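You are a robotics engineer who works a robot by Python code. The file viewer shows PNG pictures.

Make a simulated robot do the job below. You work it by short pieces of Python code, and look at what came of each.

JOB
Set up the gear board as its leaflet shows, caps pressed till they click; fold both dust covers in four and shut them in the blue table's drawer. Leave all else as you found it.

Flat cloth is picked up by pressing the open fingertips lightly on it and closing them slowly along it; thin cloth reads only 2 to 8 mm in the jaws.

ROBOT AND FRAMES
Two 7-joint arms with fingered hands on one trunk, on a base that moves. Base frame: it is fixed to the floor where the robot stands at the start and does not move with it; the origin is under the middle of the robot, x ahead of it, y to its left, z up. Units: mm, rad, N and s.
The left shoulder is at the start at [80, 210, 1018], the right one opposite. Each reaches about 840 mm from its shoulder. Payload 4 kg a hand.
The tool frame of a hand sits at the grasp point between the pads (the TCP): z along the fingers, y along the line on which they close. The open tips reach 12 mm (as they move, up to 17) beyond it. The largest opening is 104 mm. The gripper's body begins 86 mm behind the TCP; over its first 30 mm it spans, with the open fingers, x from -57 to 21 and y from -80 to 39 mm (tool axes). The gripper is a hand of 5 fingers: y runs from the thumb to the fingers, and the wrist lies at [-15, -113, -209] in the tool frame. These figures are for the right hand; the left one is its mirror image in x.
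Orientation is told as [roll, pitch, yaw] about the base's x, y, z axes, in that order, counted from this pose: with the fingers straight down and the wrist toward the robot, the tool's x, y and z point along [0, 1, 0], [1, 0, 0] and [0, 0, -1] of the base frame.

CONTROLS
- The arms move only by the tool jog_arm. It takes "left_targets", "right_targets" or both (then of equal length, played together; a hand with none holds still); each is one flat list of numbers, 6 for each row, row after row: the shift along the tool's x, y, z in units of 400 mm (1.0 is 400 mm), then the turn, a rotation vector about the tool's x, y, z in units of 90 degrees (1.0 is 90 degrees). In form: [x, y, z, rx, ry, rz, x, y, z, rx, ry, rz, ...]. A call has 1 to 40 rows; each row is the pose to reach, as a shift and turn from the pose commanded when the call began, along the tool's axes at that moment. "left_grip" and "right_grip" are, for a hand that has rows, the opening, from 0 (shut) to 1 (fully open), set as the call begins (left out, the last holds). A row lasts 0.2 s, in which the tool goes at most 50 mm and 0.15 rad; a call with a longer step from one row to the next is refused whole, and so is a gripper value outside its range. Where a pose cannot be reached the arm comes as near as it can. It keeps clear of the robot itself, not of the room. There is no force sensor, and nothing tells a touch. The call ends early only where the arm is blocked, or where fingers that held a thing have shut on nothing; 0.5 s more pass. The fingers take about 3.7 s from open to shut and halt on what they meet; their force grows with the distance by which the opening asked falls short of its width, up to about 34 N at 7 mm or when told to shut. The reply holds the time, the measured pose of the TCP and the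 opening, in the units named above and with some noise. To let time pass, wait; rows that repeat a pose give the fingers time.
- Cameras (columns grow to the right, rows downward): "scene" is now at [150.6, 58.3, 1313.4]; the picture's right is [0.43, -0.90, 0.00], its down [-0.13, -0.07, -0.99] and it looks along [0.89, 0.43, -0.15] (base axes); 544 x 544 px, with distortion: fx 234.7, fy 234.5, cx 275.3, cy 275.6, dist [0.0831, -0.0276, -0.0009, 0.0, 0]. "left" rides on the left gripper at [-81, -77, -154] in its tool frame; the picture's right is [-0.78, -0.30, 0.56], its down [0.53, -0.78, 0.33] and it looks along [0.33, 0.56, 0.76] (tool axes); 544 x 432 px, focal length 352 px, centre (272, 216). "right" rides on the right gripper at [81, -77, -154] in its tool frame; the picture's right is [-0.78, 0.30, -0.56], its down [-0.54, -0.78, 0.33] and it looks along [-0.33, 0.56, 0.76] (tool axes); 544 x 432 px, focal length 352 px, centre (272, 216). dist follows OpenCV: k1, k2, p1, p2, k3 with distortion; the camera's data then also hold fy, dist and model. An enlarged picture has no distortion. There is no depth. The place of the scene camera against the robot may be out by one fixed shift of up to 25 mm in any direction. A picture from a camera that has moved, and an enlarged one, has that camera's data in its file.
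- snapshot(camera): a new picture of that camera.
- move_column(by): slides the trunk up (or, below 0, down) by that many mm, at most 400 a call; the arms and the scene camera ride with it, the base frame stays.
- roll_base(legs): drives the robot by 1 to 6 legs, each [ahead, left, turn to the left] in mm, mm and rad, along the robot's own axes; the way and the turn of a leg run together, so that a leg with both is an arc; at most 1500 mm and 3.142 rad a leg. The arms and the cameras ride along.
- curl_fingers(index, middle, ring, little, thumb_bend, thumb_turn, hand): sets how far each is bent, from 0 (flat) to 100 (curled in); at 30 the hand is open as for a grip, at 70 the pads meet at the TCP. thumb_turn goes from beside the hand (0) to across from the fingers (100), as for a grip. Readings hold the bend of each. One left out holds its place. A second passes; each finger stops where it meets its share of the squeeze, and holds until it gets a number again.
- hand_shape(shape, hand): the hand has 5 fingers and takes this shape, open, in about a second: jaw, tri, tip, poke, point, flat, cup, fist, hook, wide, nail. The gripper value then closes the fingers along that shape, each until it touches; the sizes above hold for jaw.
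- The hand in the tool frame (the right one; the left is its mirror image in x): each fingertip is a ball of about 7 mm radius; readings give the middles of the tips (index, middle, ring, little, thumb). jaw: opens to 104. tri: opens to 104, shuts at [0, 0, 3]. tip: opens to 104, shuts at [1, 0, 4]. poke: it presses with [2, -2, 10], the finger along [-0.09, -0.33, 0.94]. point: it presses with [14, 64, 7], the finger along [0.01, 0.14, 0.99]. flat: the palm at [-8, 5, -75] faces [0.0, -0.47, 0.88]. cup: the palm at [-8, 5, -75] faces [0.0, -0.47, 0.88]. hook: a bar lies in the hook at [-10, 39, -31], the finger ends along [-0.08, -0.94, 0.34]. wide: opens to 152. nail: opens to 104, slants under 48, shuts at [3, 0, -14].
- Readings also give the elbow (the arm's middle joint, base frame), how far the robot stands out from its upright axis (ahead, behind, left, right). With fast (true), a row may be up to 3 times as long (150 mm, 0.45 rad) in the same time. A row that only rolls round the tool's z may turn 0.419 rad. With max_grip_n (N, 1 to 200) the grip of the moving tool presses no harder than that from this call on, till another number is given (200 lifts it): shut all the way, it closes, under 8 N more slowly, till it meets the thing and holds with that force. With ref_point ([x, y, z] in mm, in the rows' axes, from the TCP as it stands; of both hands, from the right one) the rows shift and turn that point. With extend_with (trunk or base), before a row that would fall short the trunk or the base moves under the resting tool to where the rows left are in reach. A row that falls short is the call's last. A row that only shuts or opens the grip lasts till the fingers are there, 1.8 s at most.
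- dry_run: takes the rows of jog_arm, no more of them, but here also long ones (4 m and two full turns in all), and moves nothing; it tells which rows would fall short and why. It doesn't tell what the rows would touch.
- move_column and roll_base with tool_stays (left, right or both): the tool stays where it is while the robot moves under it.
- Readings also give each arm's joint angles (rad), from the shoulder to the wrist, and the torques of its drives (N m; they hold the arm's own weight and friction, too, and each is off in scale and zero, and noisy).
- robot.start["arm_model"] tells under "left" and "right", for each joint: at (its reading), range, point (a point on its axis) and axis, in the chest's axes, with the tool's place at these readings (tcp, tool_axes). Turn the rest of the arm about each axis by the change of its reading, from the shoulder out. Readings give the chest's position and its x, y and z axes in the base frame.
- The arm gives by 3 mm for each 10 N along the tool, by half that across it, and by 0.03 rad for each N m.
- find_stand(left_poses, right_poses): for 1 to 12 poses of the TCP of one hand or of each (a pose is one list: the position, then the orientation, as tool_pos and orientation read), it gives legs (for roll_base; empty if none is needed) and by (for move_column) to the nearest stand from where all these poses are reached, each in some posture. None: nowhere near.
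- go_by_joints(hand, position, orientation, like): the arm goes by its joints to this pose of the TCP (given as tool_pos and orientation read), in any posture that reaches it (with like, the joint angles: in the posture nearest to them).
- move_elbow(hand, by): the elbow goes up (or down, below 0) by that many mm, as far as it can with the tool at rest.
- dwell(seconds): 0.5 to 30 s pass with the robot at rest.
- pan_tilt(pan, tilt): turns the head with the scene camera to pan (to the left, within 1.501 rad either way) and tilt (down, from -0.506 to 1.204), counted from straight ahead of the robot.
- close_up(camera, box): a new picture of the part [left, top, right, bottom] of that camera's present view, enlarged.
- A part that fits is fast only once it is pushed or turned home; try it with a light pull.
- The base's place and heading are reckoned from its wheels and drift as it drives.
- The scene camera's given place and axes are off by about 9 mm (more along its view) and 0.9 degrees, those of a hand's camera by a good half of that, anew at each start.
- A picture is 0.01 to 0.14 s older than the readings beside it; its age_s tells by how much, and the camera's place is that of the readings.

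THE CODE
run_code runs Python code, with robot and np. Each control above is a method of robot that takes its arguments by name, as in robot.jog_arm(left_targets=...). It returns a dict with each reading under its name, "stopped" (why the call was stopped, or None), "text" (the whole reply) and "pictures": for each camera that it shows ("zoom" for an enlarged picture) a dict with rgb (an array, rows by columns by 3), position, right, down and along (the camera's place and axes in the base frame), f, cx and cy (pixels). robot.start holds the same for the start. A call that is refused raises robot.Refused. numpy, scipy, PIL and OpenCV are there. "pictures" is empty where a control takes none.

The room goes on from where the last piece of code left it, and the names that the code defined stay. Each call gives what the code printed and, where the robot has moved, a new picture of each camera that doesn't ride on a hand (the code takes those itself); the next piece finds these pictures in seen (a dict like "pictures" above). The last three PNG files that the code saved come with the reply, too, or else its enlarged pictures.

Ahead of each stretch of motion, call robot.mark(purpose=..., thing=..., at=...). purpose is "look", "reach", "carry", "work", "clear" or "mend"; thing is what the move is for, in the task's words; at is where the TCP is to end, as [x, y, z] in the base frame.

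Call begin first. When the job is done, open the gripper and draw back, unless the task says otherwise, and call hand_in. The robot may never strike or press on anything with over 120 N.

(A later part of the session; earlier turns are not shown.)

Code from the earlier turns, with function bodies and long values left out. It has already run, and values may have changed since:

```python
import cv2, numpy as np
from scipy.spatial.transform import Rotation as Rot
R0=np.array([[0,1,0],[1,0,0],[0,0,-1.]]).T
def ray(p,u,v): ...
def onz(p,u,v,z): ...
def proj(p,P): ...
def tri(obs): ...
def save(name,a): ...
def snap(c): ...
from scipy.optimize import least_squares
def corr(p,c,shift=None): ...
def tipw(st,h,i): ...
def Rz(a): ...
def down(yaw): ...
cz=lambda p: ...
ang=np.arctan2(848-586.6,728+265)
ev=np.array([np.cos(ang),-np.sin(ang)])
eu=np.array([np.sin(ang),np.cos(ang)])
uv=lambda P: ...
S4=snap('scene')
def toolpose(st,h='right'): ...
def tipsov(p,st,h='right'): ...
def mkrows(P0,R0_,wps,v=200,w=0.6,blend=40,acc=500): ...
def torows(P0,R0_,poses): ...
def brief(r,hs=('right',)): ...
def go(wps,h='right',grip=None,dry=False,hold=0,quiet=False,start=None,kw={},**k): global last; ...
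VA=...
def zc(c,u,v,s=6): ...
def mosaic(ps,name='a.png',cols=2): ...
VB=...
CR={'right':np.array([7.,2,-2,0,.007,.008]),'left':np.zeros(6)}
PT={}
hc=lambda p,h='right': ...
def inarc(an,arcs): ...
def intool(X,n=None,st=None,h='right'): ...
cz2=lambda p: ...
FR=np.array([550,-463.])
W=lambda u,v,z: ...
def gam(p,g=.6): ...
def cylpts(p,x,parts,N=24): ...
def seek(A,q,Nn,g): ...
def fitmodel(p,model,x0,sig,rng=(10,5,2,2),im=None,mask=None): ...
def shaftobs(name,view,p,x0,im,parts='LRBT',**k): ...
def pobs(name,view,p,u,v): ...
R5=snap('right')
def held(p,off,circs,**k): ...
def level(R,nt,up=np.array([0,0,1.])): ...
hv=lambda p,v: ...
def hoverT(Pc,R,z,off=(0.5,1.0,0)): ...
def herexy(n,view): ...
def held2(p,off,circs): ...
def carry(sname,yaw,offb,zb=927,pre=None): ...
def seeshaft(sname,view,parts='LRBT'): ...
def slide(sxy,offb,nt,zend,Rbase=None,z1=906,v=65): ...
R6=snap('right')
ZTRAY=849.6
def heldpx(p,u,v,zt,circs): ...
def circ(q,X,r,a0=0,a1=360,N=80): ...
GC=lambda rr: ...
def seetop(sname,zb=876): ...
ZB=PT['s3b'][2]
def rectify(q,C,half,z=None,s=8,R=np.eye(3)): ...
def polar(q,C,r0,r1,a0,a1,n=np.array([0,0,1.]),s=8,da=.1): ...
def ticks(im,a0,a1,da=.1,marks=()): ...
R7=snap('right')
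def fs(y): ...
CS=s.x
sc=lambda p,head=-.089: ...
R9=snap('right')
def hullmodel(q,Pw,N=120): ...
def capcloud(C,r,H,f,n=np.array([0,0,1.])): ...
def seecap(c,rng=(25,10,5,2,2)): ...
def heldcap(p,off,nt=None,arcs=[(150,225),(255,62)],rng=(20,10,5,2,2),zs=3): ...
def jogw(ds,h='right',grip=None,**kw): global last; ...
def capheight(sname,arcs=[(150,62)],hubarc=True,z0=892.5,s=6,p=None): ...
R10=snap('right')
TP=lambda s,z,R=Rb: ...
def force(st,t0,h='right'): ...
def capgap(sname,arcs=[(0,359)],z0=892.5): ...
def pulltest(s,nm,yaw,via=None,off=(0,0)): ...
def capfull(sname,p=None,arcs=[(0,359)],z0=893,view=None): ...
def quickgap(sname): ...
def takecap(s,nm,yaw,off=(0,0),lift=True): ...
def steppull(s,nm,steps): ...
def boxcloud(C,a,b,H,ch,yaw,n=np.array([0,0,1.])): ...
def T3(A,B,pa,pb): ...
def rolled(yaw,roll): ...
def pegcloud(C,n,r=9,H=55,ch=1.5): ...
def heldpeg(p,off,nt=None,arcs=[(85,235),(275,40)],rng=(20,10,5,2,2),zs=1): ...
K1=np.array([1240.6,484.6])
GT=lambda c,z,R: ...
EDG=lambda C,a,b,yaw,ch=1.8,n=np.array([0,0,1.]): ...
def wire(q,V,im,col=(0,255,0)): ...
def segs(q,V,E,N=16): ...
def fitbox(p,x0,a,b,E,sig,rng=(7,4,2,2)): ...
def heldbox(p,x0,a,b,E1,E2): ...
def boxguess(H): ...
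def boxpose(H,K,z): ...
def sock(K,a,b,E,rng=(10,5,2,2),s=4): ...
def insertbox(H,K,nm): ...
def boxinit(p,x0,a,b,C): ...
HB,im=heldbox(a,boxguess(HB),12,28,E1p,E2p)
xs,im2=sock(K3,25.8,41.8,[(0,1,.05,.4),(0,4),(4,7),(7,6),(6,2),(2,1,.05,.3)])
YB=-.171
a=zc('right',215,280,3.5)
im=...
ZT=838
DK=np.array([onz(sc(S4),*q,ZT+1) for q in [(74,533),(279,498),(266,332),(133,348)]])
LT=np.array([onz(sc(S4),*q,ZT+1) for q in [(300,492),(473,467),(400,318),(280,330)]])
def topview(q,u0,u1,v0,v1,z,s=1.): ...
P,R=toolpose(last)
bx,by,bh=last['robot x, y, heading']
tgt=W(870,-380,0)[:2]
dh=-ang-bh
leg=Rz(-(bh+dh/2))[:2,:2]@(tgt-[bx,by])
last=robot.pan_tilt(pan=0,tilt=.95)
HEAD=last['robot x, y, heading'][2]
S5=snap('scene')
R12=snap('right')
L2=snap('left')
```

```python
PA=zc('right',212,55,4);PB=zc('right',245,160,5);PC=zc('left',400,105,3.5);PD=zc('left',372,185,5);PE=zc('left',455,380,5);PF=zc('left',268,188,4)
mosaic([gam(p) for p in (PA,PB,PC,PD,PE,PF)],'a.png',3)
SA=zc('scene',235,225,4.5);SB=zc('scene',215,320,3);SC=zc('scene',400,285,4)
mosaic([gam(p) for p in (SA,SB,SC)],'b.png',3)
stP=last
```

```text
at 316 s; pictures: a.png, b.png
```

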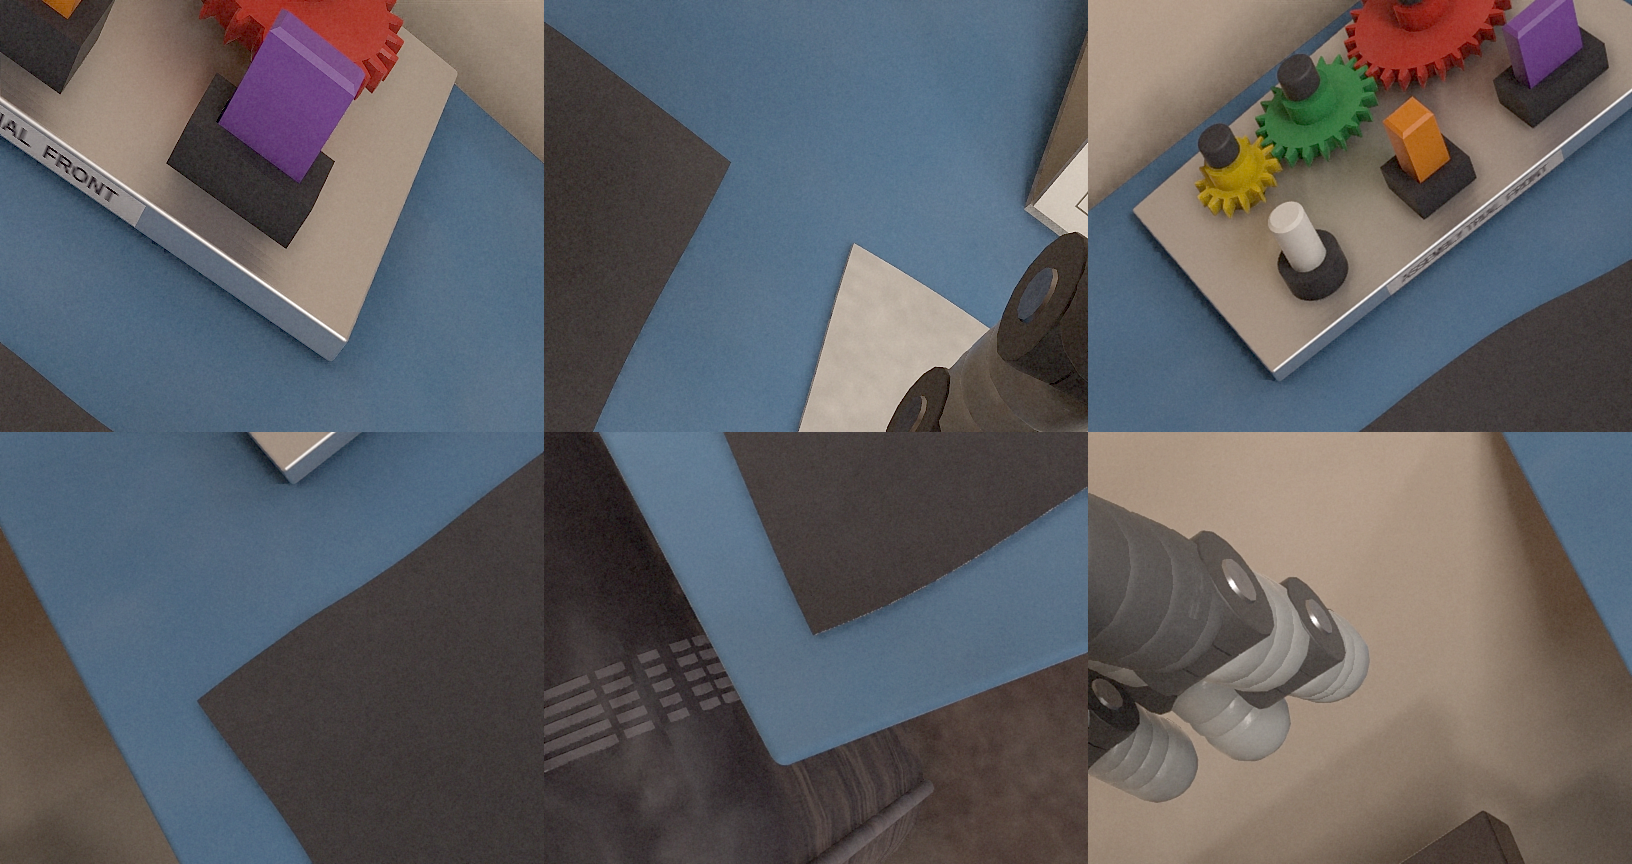

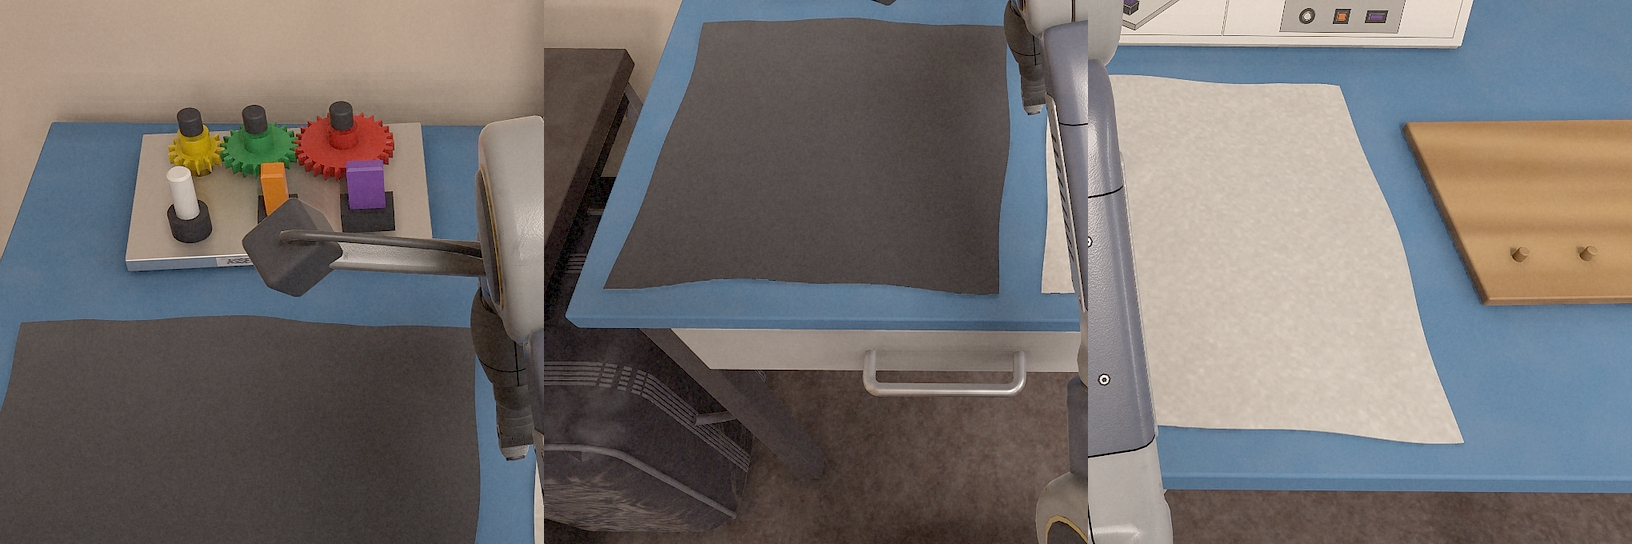

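```python
Pt=onz(hc(PA),347.5,342.5,ZB);o,d=ray(hc(PA),333.5,362.5);print('board corner',Pt,'bottom z',(o+d*np.linalg.norm(Pt[:2]-o[:2])/np.linalg.norm(d[:2]))[2])
PV=EDG(np.r_[1216.75,347.07,909.4],12,28,-.171)
KN={'k3FLb':PT['k3FLb'][:3],'k3FRb':PT['k3FRb'][:3],'k2FRb':PT['k2FRb'][:3],'k2FLb':PT['k2FLb'][:3],'k3BL':PT['k3BL'][:3],'k3BR':PT['k3BR'][:3],'w':np.r_[K1,909.6],'c1':np.r_[PT['s1'][:2],907.5],'c2':np.r_[PT['s2'][:2],907.5],'c3':np.r_[PT['s3'][:2],907.5],'pFL':PV[7],'pFR':PV[6]}
OB=[('R',PA,'k3FLb',(167,163)),('R',PA,'k3FRb',(286,247)),('R',PA,'k2FRb',(60,93)),('R',PA,'k3BL',(216,74)),('R',PA,'k3BR',(334,161)),('R',PA,'pFL',(264,36)),('R',PA,'pFR',(354,97)),
('R',PB,'dFR',(187,162)),('R',PB,'lFL',(310,244)),
('L',PC,'k2FLb',(336,219)),('L',PC,'k2FRb',(387,177)),('L',PC,'k3FLb',(445,127)),('L',PC,'w',(198,216)),('L',PC,'c1',(128,138)),('L',PC,'c2',(207,68)),('L',PD,'dFL',(197,268)),('L',PE,'dNL',(269,202)),
('S',SA,'w',(179,174)),('S',SA,'c1',(189,115)),('S',SA,'c2',(254,112)),('S',SA,'c3',(341,108)),('S',SA,'k3FLb',(342,231)),('S',SA,'k3FRb',(394,230)),('S',SA,'dFL',(21,322)),('S',SB,'dNL',(60,288)),('S',SB,'dNR',(455,293)),('S',SB,'dFL',(159,23)),('S',SB,'lNL',(497,292)),('S',SC,'lFR',(251,86)),('S',SC,'lNR',(375,442)),
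('O',S4,'dNL',(74,532.5)),('O',S4,'dNR',(278.5,497.5)),('O',S4,'dFR',(266,332)),('O',S4,'dFL',(132.5,347.5)),('O',S4,'lNL',(299.5,491.5)),('O',S4,'lFR',(400,318)),('O',S4,'lFL',(279.5,329.5)),('A',VA[2],'lFR',(254,375))]
CN=['dNL','dNR','dFR','dFL','lNL','lNR','lFR','lFL'];C0=np.r_[DK[:,:2],LT[:,:2]]
piv=np.array([1000,300,0.])
def o2n(P,y): return piv+Rz(y[2])@(np.array(P)-piv)+[y[0],y[1],0]
def n2o(P,y): return piv+Rz(-y[2])@(np.array(P)-[y[0],y[1],0]-piv)
SH0=CS.copy()
def fr(y):
    r=[];X={n:np.r_[y[16+2*i:18+2*i],y[15]] for i,n in enumerate(CN)};X.update({n:o2n(P,y) for n,P in KN.items()})
    for c,p,n,u in OB:
        q={'R':lambda:hc(p),'L':lambda:corr(p,y[9:15]),'S':lambda:corr(p,y[3:9],Rz(HEAD)@SH0[6:]),'O':lambda:sc(p),'A':lambda:hv(p,'A')}[c]()
        r+=list((proj(q,n2o(X[n],y) if c in 'OA' else X[n])[0]-np.array(u)-.5)/(1.5 if c!='O' else 1))
    r+=list((proj(corr(PF,y[9:15]),tipw(stP,'left',0))[0]-[236,226])/6)+list((proj(corr(PF,y[9:15]),tipw(stP,'left',1))[0]-[160,286])/6)
    return np.r_[r,y[:3]/[10,10,.01],(y[3:9]-SH0[:6])/[8,8,8,.008,.008,.008],y[9:15]/[4,4,4,.007,.007,.007]]
s=least_squares(fr,np.r_[0,0,0,SH0[:6],np.zeros(6),842,C0.ravel()],x_scale='jac');y=s.x;sd=np.sqrt(np.diag(np.linalg.inv(s.jac.T@s.jac)))
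print(s.cost,'drift',y[:3],'scene',y[3:9],'left',y[9:15],'z',y[15],sd[15]);print(s.fun[:2*len(OB)].round(1))
CS=np.r_[y[3:9],SH0[6:]];CR['left']=y[9:15].copy();ZC=y[15];DRIFT=y[:3].copy()
CC={n:np.r_[y[16+2*i:18+2*i],ZC] for i,n in enumerate(CN)}
uvf=lambda P:np.array([(P[:2]-FR)@eu,(P[:2]-FR)@ev])
for n in CN:print(n,uvf(CC[n]))
sc=lambda p:corr(p,CS[:6],Rz(HEAD)@CS[6:])
print('front edge',uvf(onz(sc(SB),22,318,ZC-1)),uvf(onz(sc(SB),500,321,ZC-1)),uvf(onz(sc(SC),500,478,ZC-1)))
```

```text
board corner [1176.013  307.384  854.557] bottom z 844.5568026635704
28.279567896925833 drift [-1.543  3.995  0.   ] scene [-1.812  1.574  7.431  0.004 -0.007 -0.007] left [ 0.528  2.573 -6.763 -0.006 -0.009 -0.005] z 842.0690251856555 1.818707038017519
[-1.   0.5 -0.3  2.  -0.3  0.8  0.5 -0.7  0.4  1.   2.3 -4.  -0.9  0.  -0.1  0.2  0.1  0.2  0.1  0.3  1.2  0.3 -0.2  0.9 -1.  -0.6 -0.7 -0.9 -0.  -0.4 -0.2
  0.4  0.3 -0.  -0.4 -1.   0.3 -0.1 -0.1 -0.1 -0.4  0.  -0.1  1.4  0.2  0.3  0.4  0.4 -0.2 -0.2 -0.3  0.4  0.2 -0.4  0.3 -0.3  0.  -0.4  0.   0.  -1.1 -0.6
  0.4 -0.4 -0.6 -1.2  0.5 -0.6 -0.3  0.3 -1.4 -0.2 -1.1 -0.6  0.3  0.3]
dNL [1219.467    7.456]
dNR [875.375   6.921]
dFR [870.198 332.3  ]
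dFL [1213.966  331.034]
lNL [838.164   9.344]
lNR [496.771   8.998]
lFR [489.461 331.119]
lFL [833.664 333.896]
front edge [1243.475  -19.697] [837.011 -16.493] [425.33  -13.583]
at 316 s; pictures: none, as the robot has not moved
```

```python
from scipy.spatial.transform import Slerp
def resample(P0,R0_,poses,n):
    Ps=np.array([P0]+[p for p,_ in poses]);sl=Slerp(np.linspace(0,1,len(Ps)),Rot.from_matrix(np.array([R0_]+[r for _,r in poses])));t=np.arange(1,n+1)/n
    return [(np.array([np.interp(s,np.linspace(0,1,len(Ps)),Ps[:,j]) for j in range(3)]),sl(s).as_matrix()) for s in t]
CMD={}
def play(poses,grips={},dry=False,cmd=False,**kw):
    """poses: {hand:[(P,R)]}; cmd: count from the tracked commanded pose"""
    global last
    a={}
    for h,ps in poses.items():
        a[h+'_targets']=torows(*(CMD[h] if cmd else toolpose(last,h)),ps)
    if dry: return robot.dry_run(**a)['text']
    for h,g in grips.items(): a[h+'_grip']=float(g)
    last=robot.jog_arm(**a,**kw);brief(last,tuple(poses))
    for h,ps in poses.items(): CMD[h]=ps[-1]
    return last
def go2(wps,grips={},dry=False,cmd=False,kw={},**k):
    st={h:(CMD[h] if cmd else toolpose(last,h)) for h in wps};ps={h:mkrows(*st[h],w,**k) for h,w in wps.items()};n=max(len(p) for p in ps.values())
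    return play({h:resample(*st[h],p,n) for h,p in ps.items()},grips,dry,cmd,**kw)
YT=-ang
def tpose(yaw=0,pitch=0,roll=0): return Rz(YT+yaw)@Rot.from_euler('y',pitch).as_matrix()@Rot.from_euler('x',roll).as_matrix()@R0
GR=np.array([489.5+20,331-8-27.]);GL=np.array([833.7-20,334-8-27.])
wps={'right':[(W(700,220,975),tpose(0)),(W(*GR,905),tpose(0))],'left':[(W(1050,170,1100),tpose(-.05)),(W(860,285,945),tpose(-.1)),(W(*GL,905),tpose(-.1))]}
t=go2({h:w+[(w[-1][0]-[0,0,55],w[-1][1])] for h,w in wps.items()},dry=True,v=220,blend=60);print(t);assert t.startswith('every')
robot.mark(purpose='reach',thing='light dust cover',at=list(W(*GR,854)))
last=robot.hand_shape(shape='tri',hand='left')
go2(wps,{'left':.39,'right':.39},v=220,blend=60)
print(last['left_joint angles'],last['right_joint angles'],last['left_fingertips'],last['right_fingertips'])
R13=snap('right');L3=snap('left');stQ=last
def ov(p,h,pts):
    im=tipsov(hc(dict(p,rgb=gam(p)),h),last,h)
    for P in pts: u=proj(hc(p,h),P)[0];cv2.drawMarker(im,tuple(np.round(u-.5).astype(int).tolist()),(255,0,0),cv2.MARKER_CROSS,10,1)
    return im
mosaic([ov(zc('left',290,270,2.5),'left',[CC['lFL'],CC['dFR']]),ov(zc('right',254,270,2.5),'right',[CC['lFR']])],'a.png')
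```

```text
every row is in reach
left fingertips at the last pose, as now bent (base frame): [[1098.0, 222.0, 848.0], [1105.0, 238.0, 847.0], [1112.0, 253.0, 851.0], [1114.0, 268.0, 870.0], [990.0, 268.0, 849.0]]
right fingertips at the last pose, as now bent (base frame): [[999.0, -45.0, 845.0], [993.0, -62.0, 845.0], [953.0, -68.0, 904.0], [948.0, -79.0, 911.0], [936.0, -38.0, 846.0]]
right pos [966.8, -44.8, 903.8] ori [0.002, -0.002, -0.258] w 38.3 elbow [654.0, 191.0, 1052.0] stopped None t 321.1
left pos [1045.8, 247.1, 905.7] ori [0.002, 0.002, -0.354] w 40.9 elbow [804.0, 568.0, 1145.0] stopped None t 321.1
[-0.14, 1.262, -1.351, 0.651, 0.738, -0.979, 0.848] [0.061, 0.946, 0.641, 0.911, -0.159, -1.175, -0.599] [[-8.2, 26.9, 3.9], [9.3, 26.4, 2.8], [25.8, -6.9, -55.1], [36.4, -7.7, -61.4], [-0.3, -27.6, 3.4]] [[9.8, 26.3, 4.0], [-9.0, 26.6, 4.0], [-24.7, -7.6, -55.1], [-36.8, -8.6, -61.2], [0.1, -28.4, 3.1]]
at 321 s; pictures: scene, a.png
```

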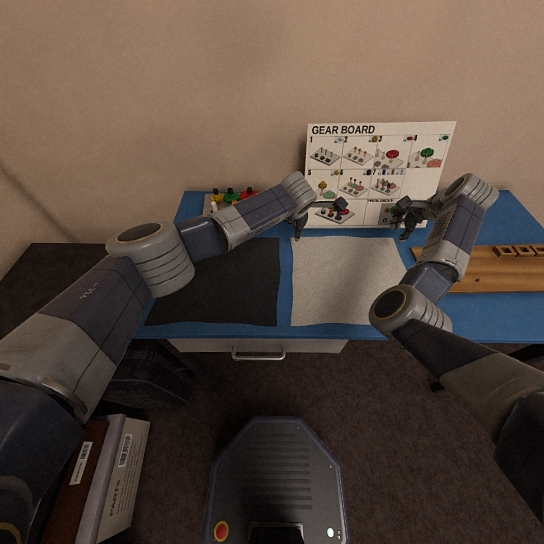

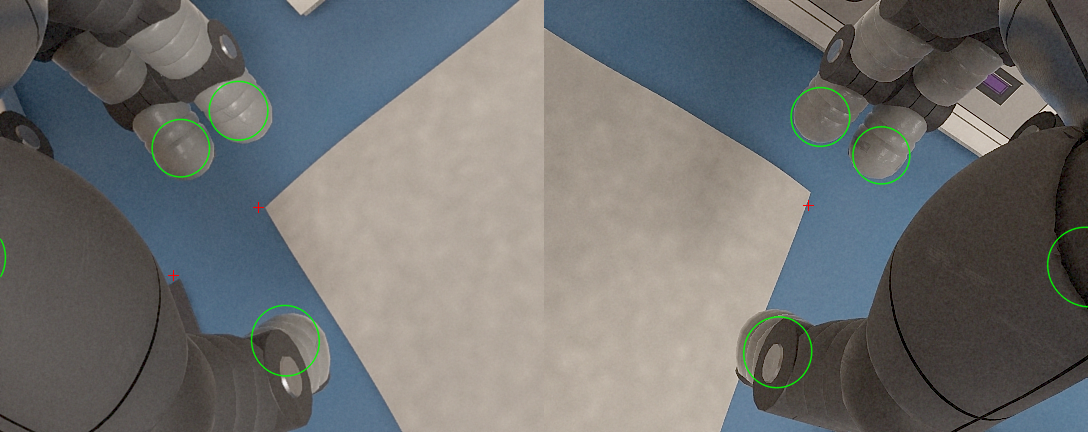

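```python
TR={'right':tpose(0),'left':tpose(-.1)};G={'right':GR+[0,2],'left':GL+[-1,0]}
go2({h:[(W(*G[h],862),TR[h])] for h in G},v=100,acc=300)
b0=last
play({h:[(W(*G[h],z),TR[h]) for z in (858,854.5,852)] for h in G},cmd=True)
for h in G: print(h,'dz',round(b0[h+'_tool_pos'][2]-last[h+'_tool_pos'][2],1),force(last,b0[h+'_joint torques'],h)[0],last[h+'_fingertips'])
mosaic([gam(zc('left',285,275,3)),gam(zc('right',258,275,3))],'a.png')
```

```text
right pos [967.5, -47.1, 862.4] ori [0.003, -0.002, -0.258] w 38.3 elbow [647.0, 188.0, 1044.0] stopped None t 322.4
left pos [1045.9, 247.1, 862.7] ori [0.002, 0.002, -0.354] w 40.9 elbow [793.0, 558.0, 1128.0] stopped None t 322.4
right pos [967.2, -46.5, 853.4] ori [0.002, -0.004, -0.258] w 38.5 elbow [645.0, 188.0, 1042.0] stopped None t 323.3
left pos [1046.1, 246.9, 853.2] ori [0.002, 0.0, -0.354] w 40.9 elbow [790.0, 554.0, 1124.0] stopped None t 323.3
right dz 9.0 [0.129 0.351 0.947] [[8.2, 26.3, 4.7], [-9.0, 26.6, 4.0], [-24.7, -7.6, -55.1], [-36.8, -8.6, -61.2], [0.1, -28.4, 3.1]]
left dz 9.5 [-0.334  0.473  3.317] [[-8.8, 26.7, 3.6], [9.3, 26.4, 2.8], [25.8, -6.9, -55.1], [36.4, -7.7, -61.4], [-0.3, -27.6, 3.4]]
at 323 s; pictures: scene, a.png
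```

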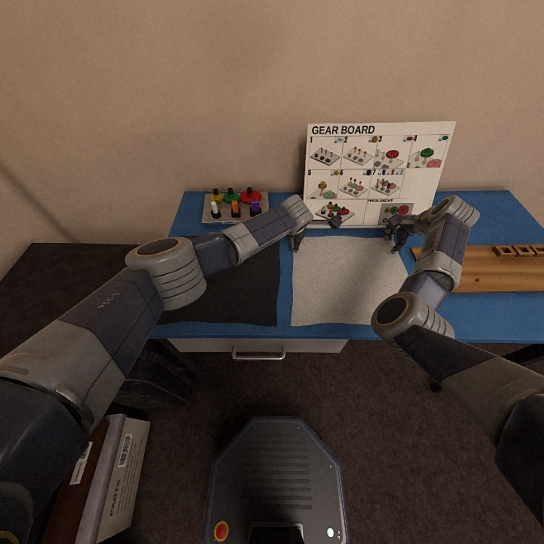

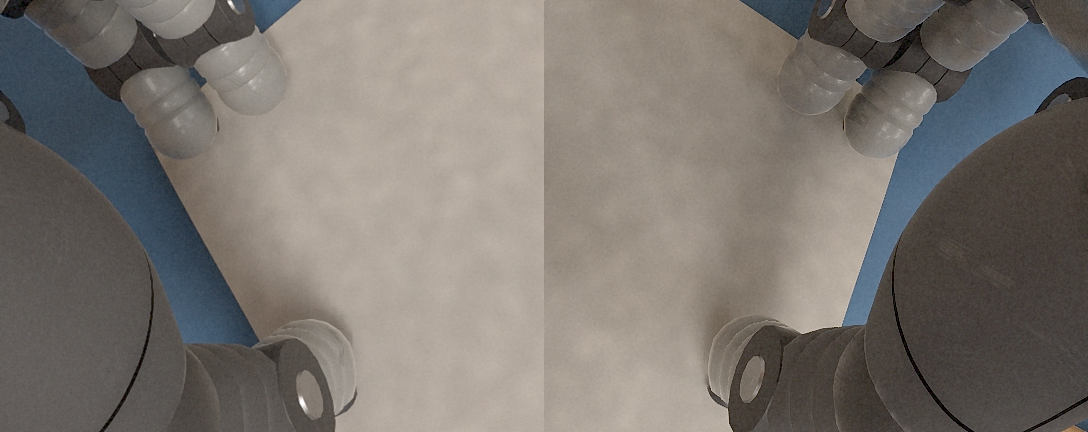

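```python
play({h:[(W(*G[h],z),TR[h]) for z in (850.5,849)] for h in G},cmd=True)
for h in G: print(h,'dz',round(b0[h+'_tool_pos'][2]-last[h+'_tool_pos'][2],1),force(last,b0[h+'_joint torques'],h)[0],last[h+'_fingertips'])
mosaic([gam(zc('left',285,275,3)),gam(zc('right',258,275,3))],'a.png')
```

```text
right pos [967.7, -46.5, 852.7] ori [0.002, -0.007, -0.26] w 42.2 elbow [645.0, 187.0, 1042.0] stopped None t 324.2
left pos [1046.6, 246.8, 852.9] ori [0.0, -0.005, -0.356] w 41.1 elbow [790.0, 553.0, 1124.0] stopped None t 324.2
right dz 9.7 [-1.395  0.362  5.776] [[8.2, 26.3, 4.7], [-8.5, 27.1, 2.7], [-24.7, -7.6, -55.1], [-36.8, -8.6, -61.2], [0.2, -29.1, 2.0]]
left dz 9.8 [ 0.248 -0.345  7.069] [[-9.5, 26.1, 4.1], [9.3, 26.4, 2.8], [25.8, -6.9, -55.1], [36.4, -7.7, -61.4], [-0.3, -27.6, 3.4]]
at 324 s; pictures: scene, a.png
```

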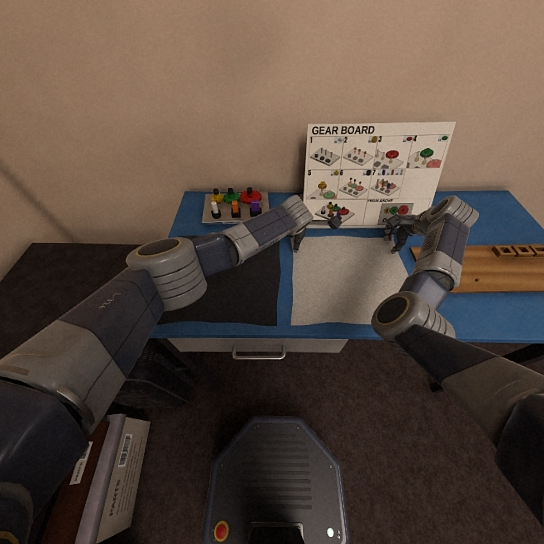

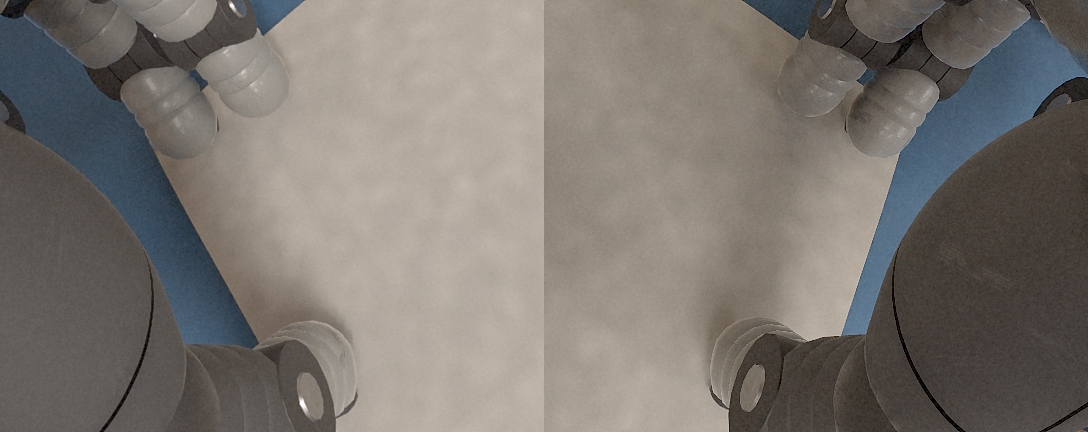

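```python
robot.mark(purpose='work',thing='light dust cover',at=list(W(*(GR-[0,18]),852)))
play({h:[(W(*(G[h]-[0,min(20,2.8*k)]),850),TR[h]) for k in range(1,11)] for h in G},{'left':0,'right':0},cmd=True,max_grip_n=200)
for h in G: print(h,force(last,b0[h+'_joint torques'],h)[0],last[h+'_fingertips'])
mosaic([gam(zc('left',285,275,2.5)),gam(zc('right',258,275,2.5))],'a.png')
```

```text
right pos [948.8, -40.8, 854.0] ori [0.003, -0.005, -0.26] w 0.0 elbow [637.0, 201.0, 1030.0] stopped None t 326.7
left pos [1026.0, 251.3, 853.2] ori [-0.005, -0.005, -0.365] w 0.0 elbow [796.0, 575.0, 1121.0] stopped None t 326.7
right [0.678 1.287 5.161] [[8.0, 2.4, 4.6], [-8.7, 3.8, 2.8], [-25.0, -6.7, -59.6], [-36.0, -9.1, -66.2], [-1.3, -5.7, 2.9]]
left [-0.102 -2.018  5.649] [[-9.0, 3.4, 3.7], [9.2, 2.3, 2.7], [25.0, -7.7, -55.7], [37.8, -8.3, -61.4], [0.2, -10.5, 3.3]]
at 327 s; pictures: scene, a.png
```

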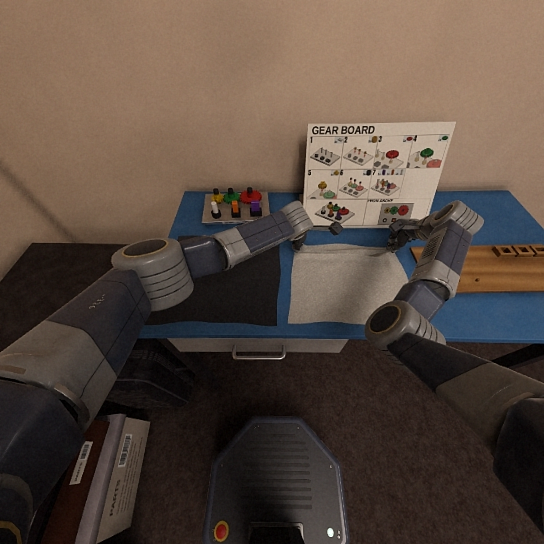

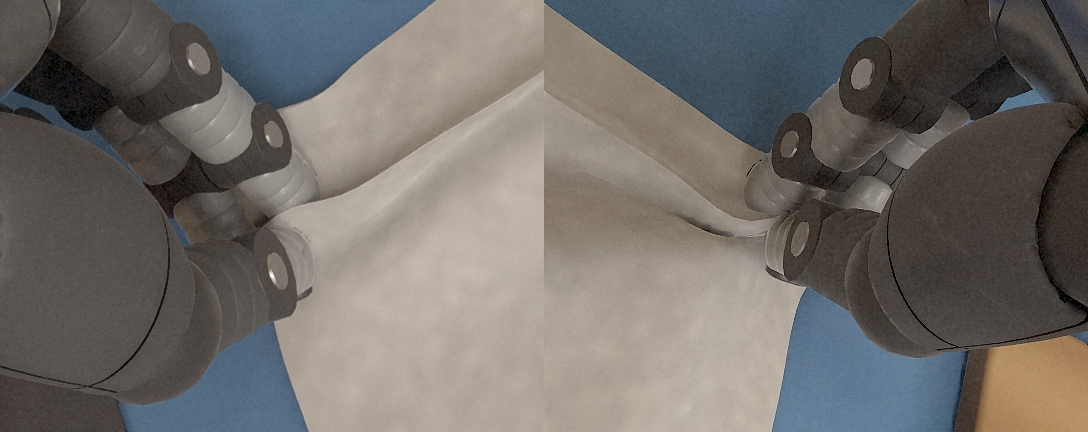

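```python
U={h:G[h][0] for h in G}
go2({h:[(W(U[h],272,880),TR[h]),(W(U[h],245,915),TR[h])] for h in G},cmd=True,v=90,acc=250,blend=15)
for h in G: print(h,last[h+'_fingertips'])
mosaic([gam(zc('left',285,255,1.6)),gam(zc('right',258,255,1.6)),gam(zc('scene',350,275,3.5))],'a.png',3)
```

```text
right pos [916.5, -31.7, 915.1] ori [0.0, 0.002, -0.257] w 0.0 elbow [633.0, 213.0, 1024.0] stopped None t 329.1
left pos [993.0, 259.9, 915.3] ori [-0.002, -0.003, -0.363] w 0.0 elbow [810.0, 607.1, 1133.0] stopped None t 329.1
right [[8.0, 2.4, 4.6], [-8.7, 3.8, 2.8], [-25.1, -3.9, -66.0], [-36.7, -6.0, -71.2], [-1.3, -5.7, 2.9]]
left [[-10.1, 3.7, 4.9], [9.7, -1.7, 2.1], [24.4, -4.7, -66.2], [37.4, -5.5, -70.5], [-1.6, -7.4, 2.4]]
at 329 s; pictures: scene, a.png
```

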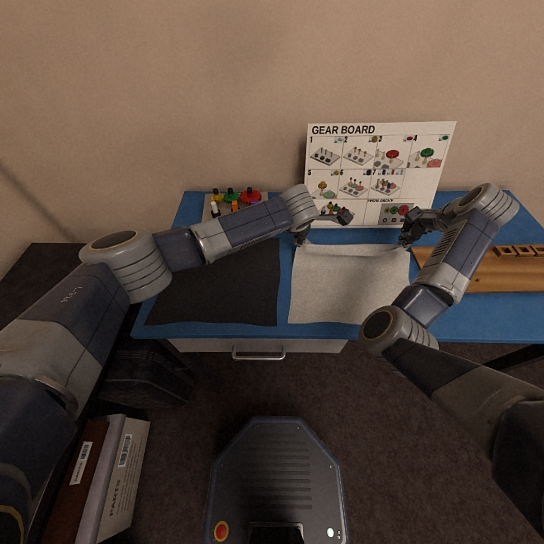

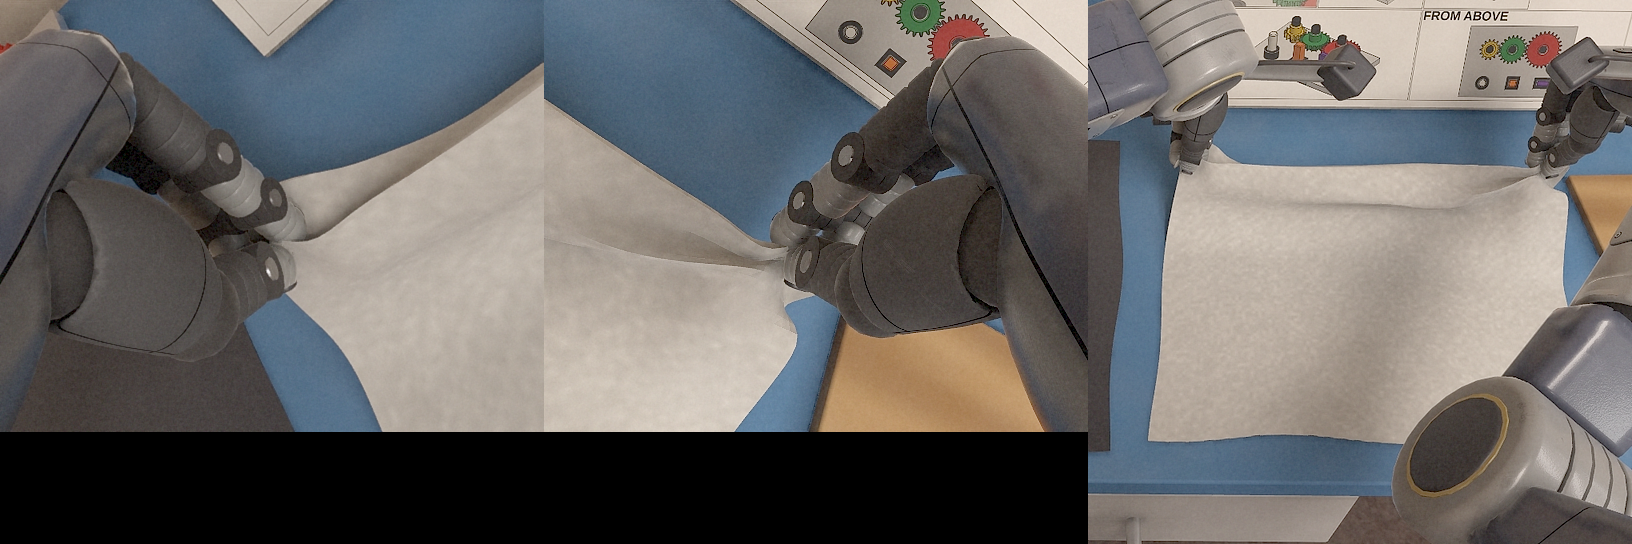

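```python
YW={'right':0,'left':-.1}
def fp(h,v,z,p,du=0): return (W(U[h]+du,v,z),tpose(YW[h],p))
wps={h:[fp(h,215,948,-.1),fp(h,170,962,-.35),fp(h,130,950,-.6,3)] for h in G}
t=go2({h:w+[fp(h,90,915,-.85,4),fp(h,60,875,-1.0,5)] for h,w in wps.items()},cmd=True,dry=True,v=110,blend=20);print(t);assert t.startswith('every')
go2(wps,cmd=True,v=110,acc=250,blend=20)
mosaic([gam(snap('left')),gam(snap('right')),gam(zc('scene',350,285,3.2))],'a.png',3)
```

```text
every row is in reach
left fingertips at the last pose, as now bent (base frame): [[819.0, 302.0, 875.0], [820.0, 322.0, 872.0], [770.0, 357.0, 906.0], [771.0, 370.0, 907.0], [814.0, 313.0, 867.0]]
right fingertips at the last pose, as now bent (base frame): [[745.0, 26.0, 875.0], [742.0, 8.0, 877.0], [676.0, 9.0, 908.0], [668.0, -2.0, 909.0], [738.0, 18.0, 869.0]]
right pos [806.5, 0.6, 950.8] ori [0.009, -0.593, -0.257] w 0.0 elbow [445.0, 269.0, 940.0] stopped None t 331.4
left pos [882.0, 293.4, 950.6] ori [-0.007, -0.606, -0.358] w 0.0 elbow [795.0, 663.0, 1091.0] stopped None t 331.4
at 332 s; pictures: scene, a.png
```

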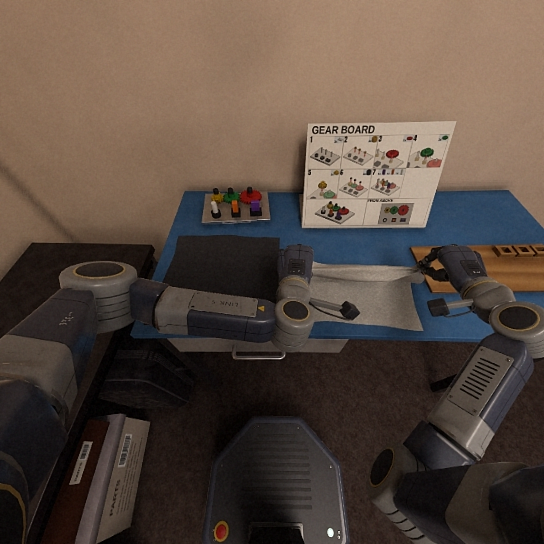

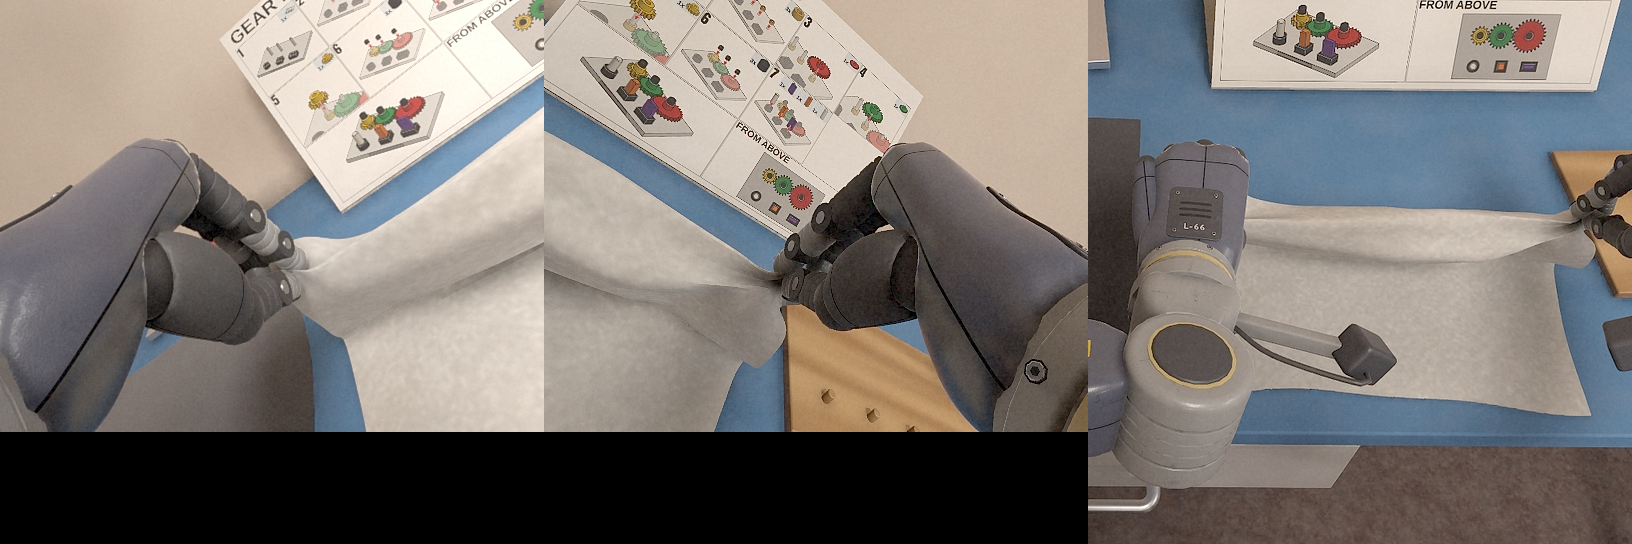

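```python
wps={h:[fp(h,118,962,-.9,3),fp(h,100,960,-1.25,3)] for h in G}
t=go2({h:w+[fp(h,55,905,-1.35,5)] for h,w in wps.items()},cmd=True,dry=True,v=110,blend=20);print(t);assert t.startswith('every')
go2(wps,cmd=True,v=110,acc=250,blend=20);print(last['left_joint angles'],last['right_joint angles'])
mosaic([gam(snap('left')),gam(snap('right')),gam(zc('scene',350,295,3.2))],'a.png',3)
```

```text
every row is in reach
left fingertips at the last pose, as now bent (base frame): [[813.0, 303.0, 907.0], [816.0, 323.0, 901.0], [759.0, 361.0, 914.0], [759.0, 374.0, 914.0], [811.0, 314.0, 897.0]]
right fingertips at the last pose, as now bent (base frame): [[740.0, 27.0, 907.0], [736.0, 10.0, 908.0], [664.0, 12.0, 916.0], [656.0, 2.0, 916.0], [735.0, 18.0, 899.0]]
right pos [776.4, 7.9, 960.6] ori [-0.005, -1.25, -0.248] w 0.0 elbow [352.0, 282.0, 950.0] stopped None t 333.8
left pos [852.8, 300.8, 960.0] ori [-0.007, -1.253, -0.36] w 0.0 elbow [754.0, 651.0, 1035.0] stopped None t 333.8
[0.138, 0.789, -2.07, 1.433, -1.101, -1.724, 1.997] [-0.03, -0.218, 0.648, 1.576, 2.375, -0.794, -2.192]
at 334 s; pictures: scene, a.png
```

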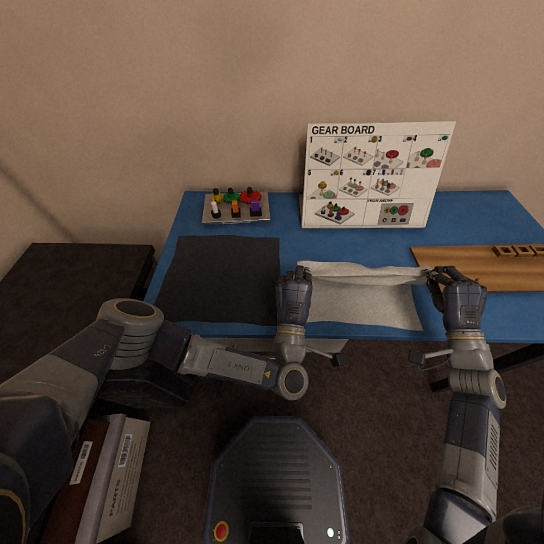

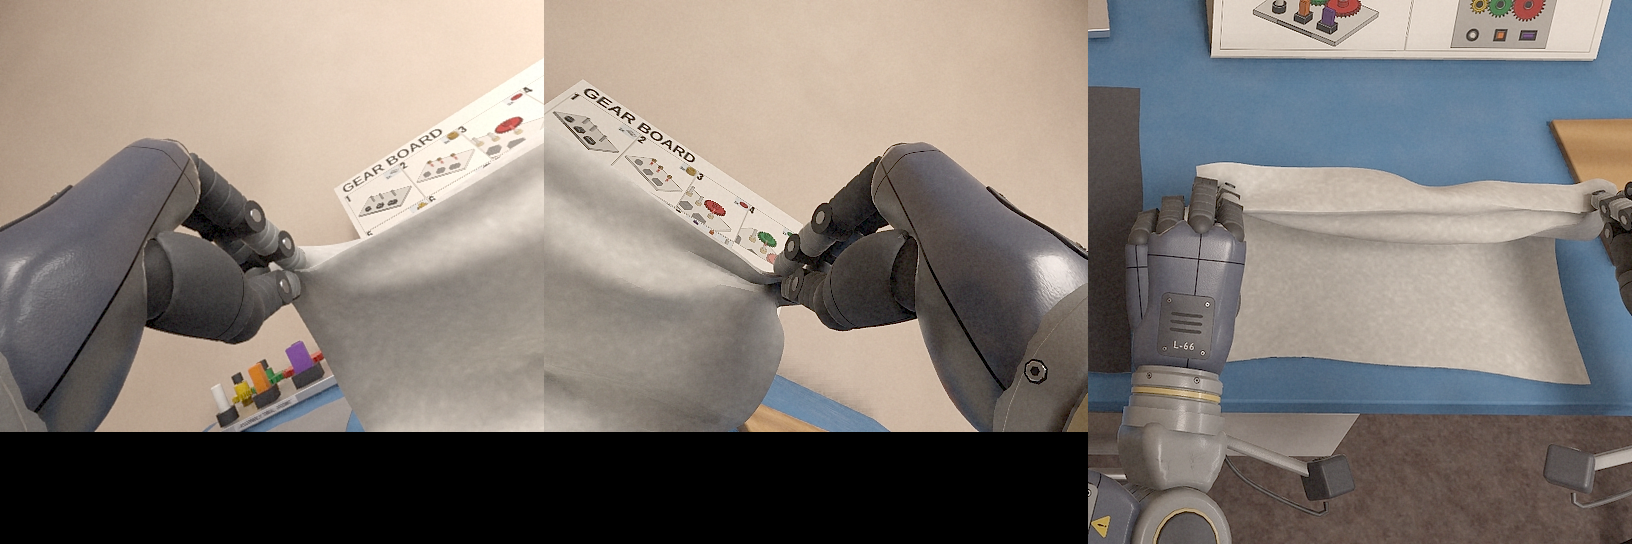

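```python
zq=zc('scene',350,295,3.2)
print([uvf(onz(sc(zq),*q,ZC)).round() for q in [(501,383),(350,366),(230,357),(150,360)]])
go2({h:[fp(h,75,935,-1.3,4),fp(h,48,898,-1.3,5)] for h in G},cmd=True,v=90,acc=250,blend=15);print(last['left_joint angles'],last['right_joint angles'])
mosaic([gam(snap('left')),gam(snap('right')),gam(zc('scene',350,295,3.2))],'a.png',3)
```

```text
[array([505.,   3.]), array([624.,  16.]), array([721.,  23.]), array([787.,  19.])]
right pos [726.6, 22.9, 898.8] ori [0.009, -1.293, -0.262] w 0.0 elbow [334.0, 295.0, 958.0] stopped None t 335.7
left pos [802.4, 315.6, 898.4] ori [-0.01, -1.305, -0.354] w 0.0 elbow [687.0, 662.0, 982.0] stopped None t 335.7
[0.157, 0.503, -2.037, 1.213, -1.396, -1.737, 2.086] [0.059, -0.293, 0.59, 1.368, 2.555, -1.063, -2.403]
at 336 s; pictures: scene, a.png
```

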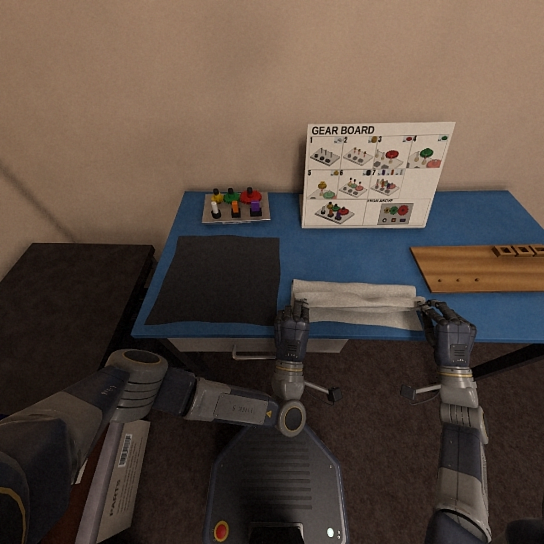

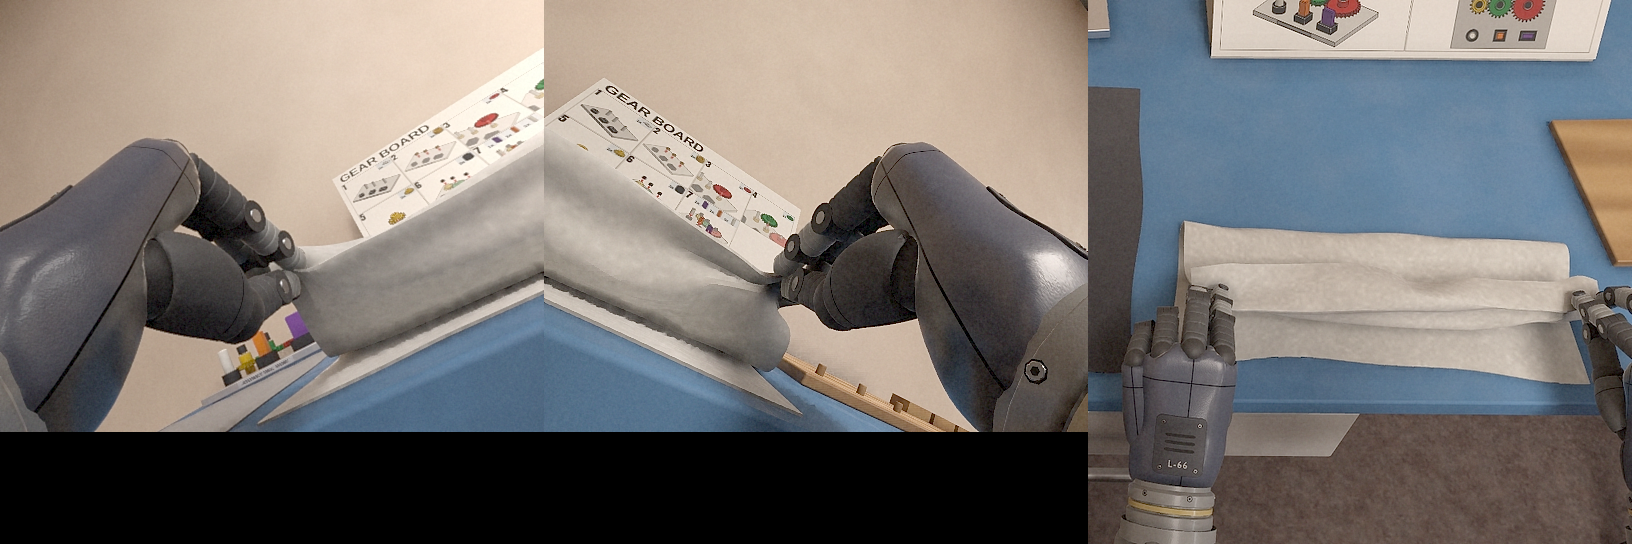

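```python
zq=zc('scene',350,295,3.2)
print([uvf(onz(sc(zq),*q,ZC+6)).round() for q in [(95,223),(280,232),(478,245)]],[uvf(onz(sc(zq),*q,ZC)).round() for q in [(501,383),(350,366),(230,357),(150,360)]])
print('margin',[uvf(onz(sc(zq),*q,905)).round() for q in [(104,269),(260,263),(500,278)]])
l=snap('left');print('NL',uvf(onz(hc(l,'left'),258,424,ZC)))
save('a.png',cv2.resize(gam(zc('scene',350,300,3.6),.8),None,fx=2,fy=2))
mosaic([gam(zc('left',320,330,2.5)),gam(zc('right',225,330,2.5))],'b.png')
```

```text
[array([829., 152.]), array([660., 144.]), array([485., 132.])] [array([505.,   3.]), array([624.,  16.]), array([721.,  23.]), array([787.,  19.])]
margin [array([828.,  68.]), array([703.,  75.]), array([516.,  64.])]
NL [828.207  -9.79 ]
at 336 s; pictures: a.png, b.png
```

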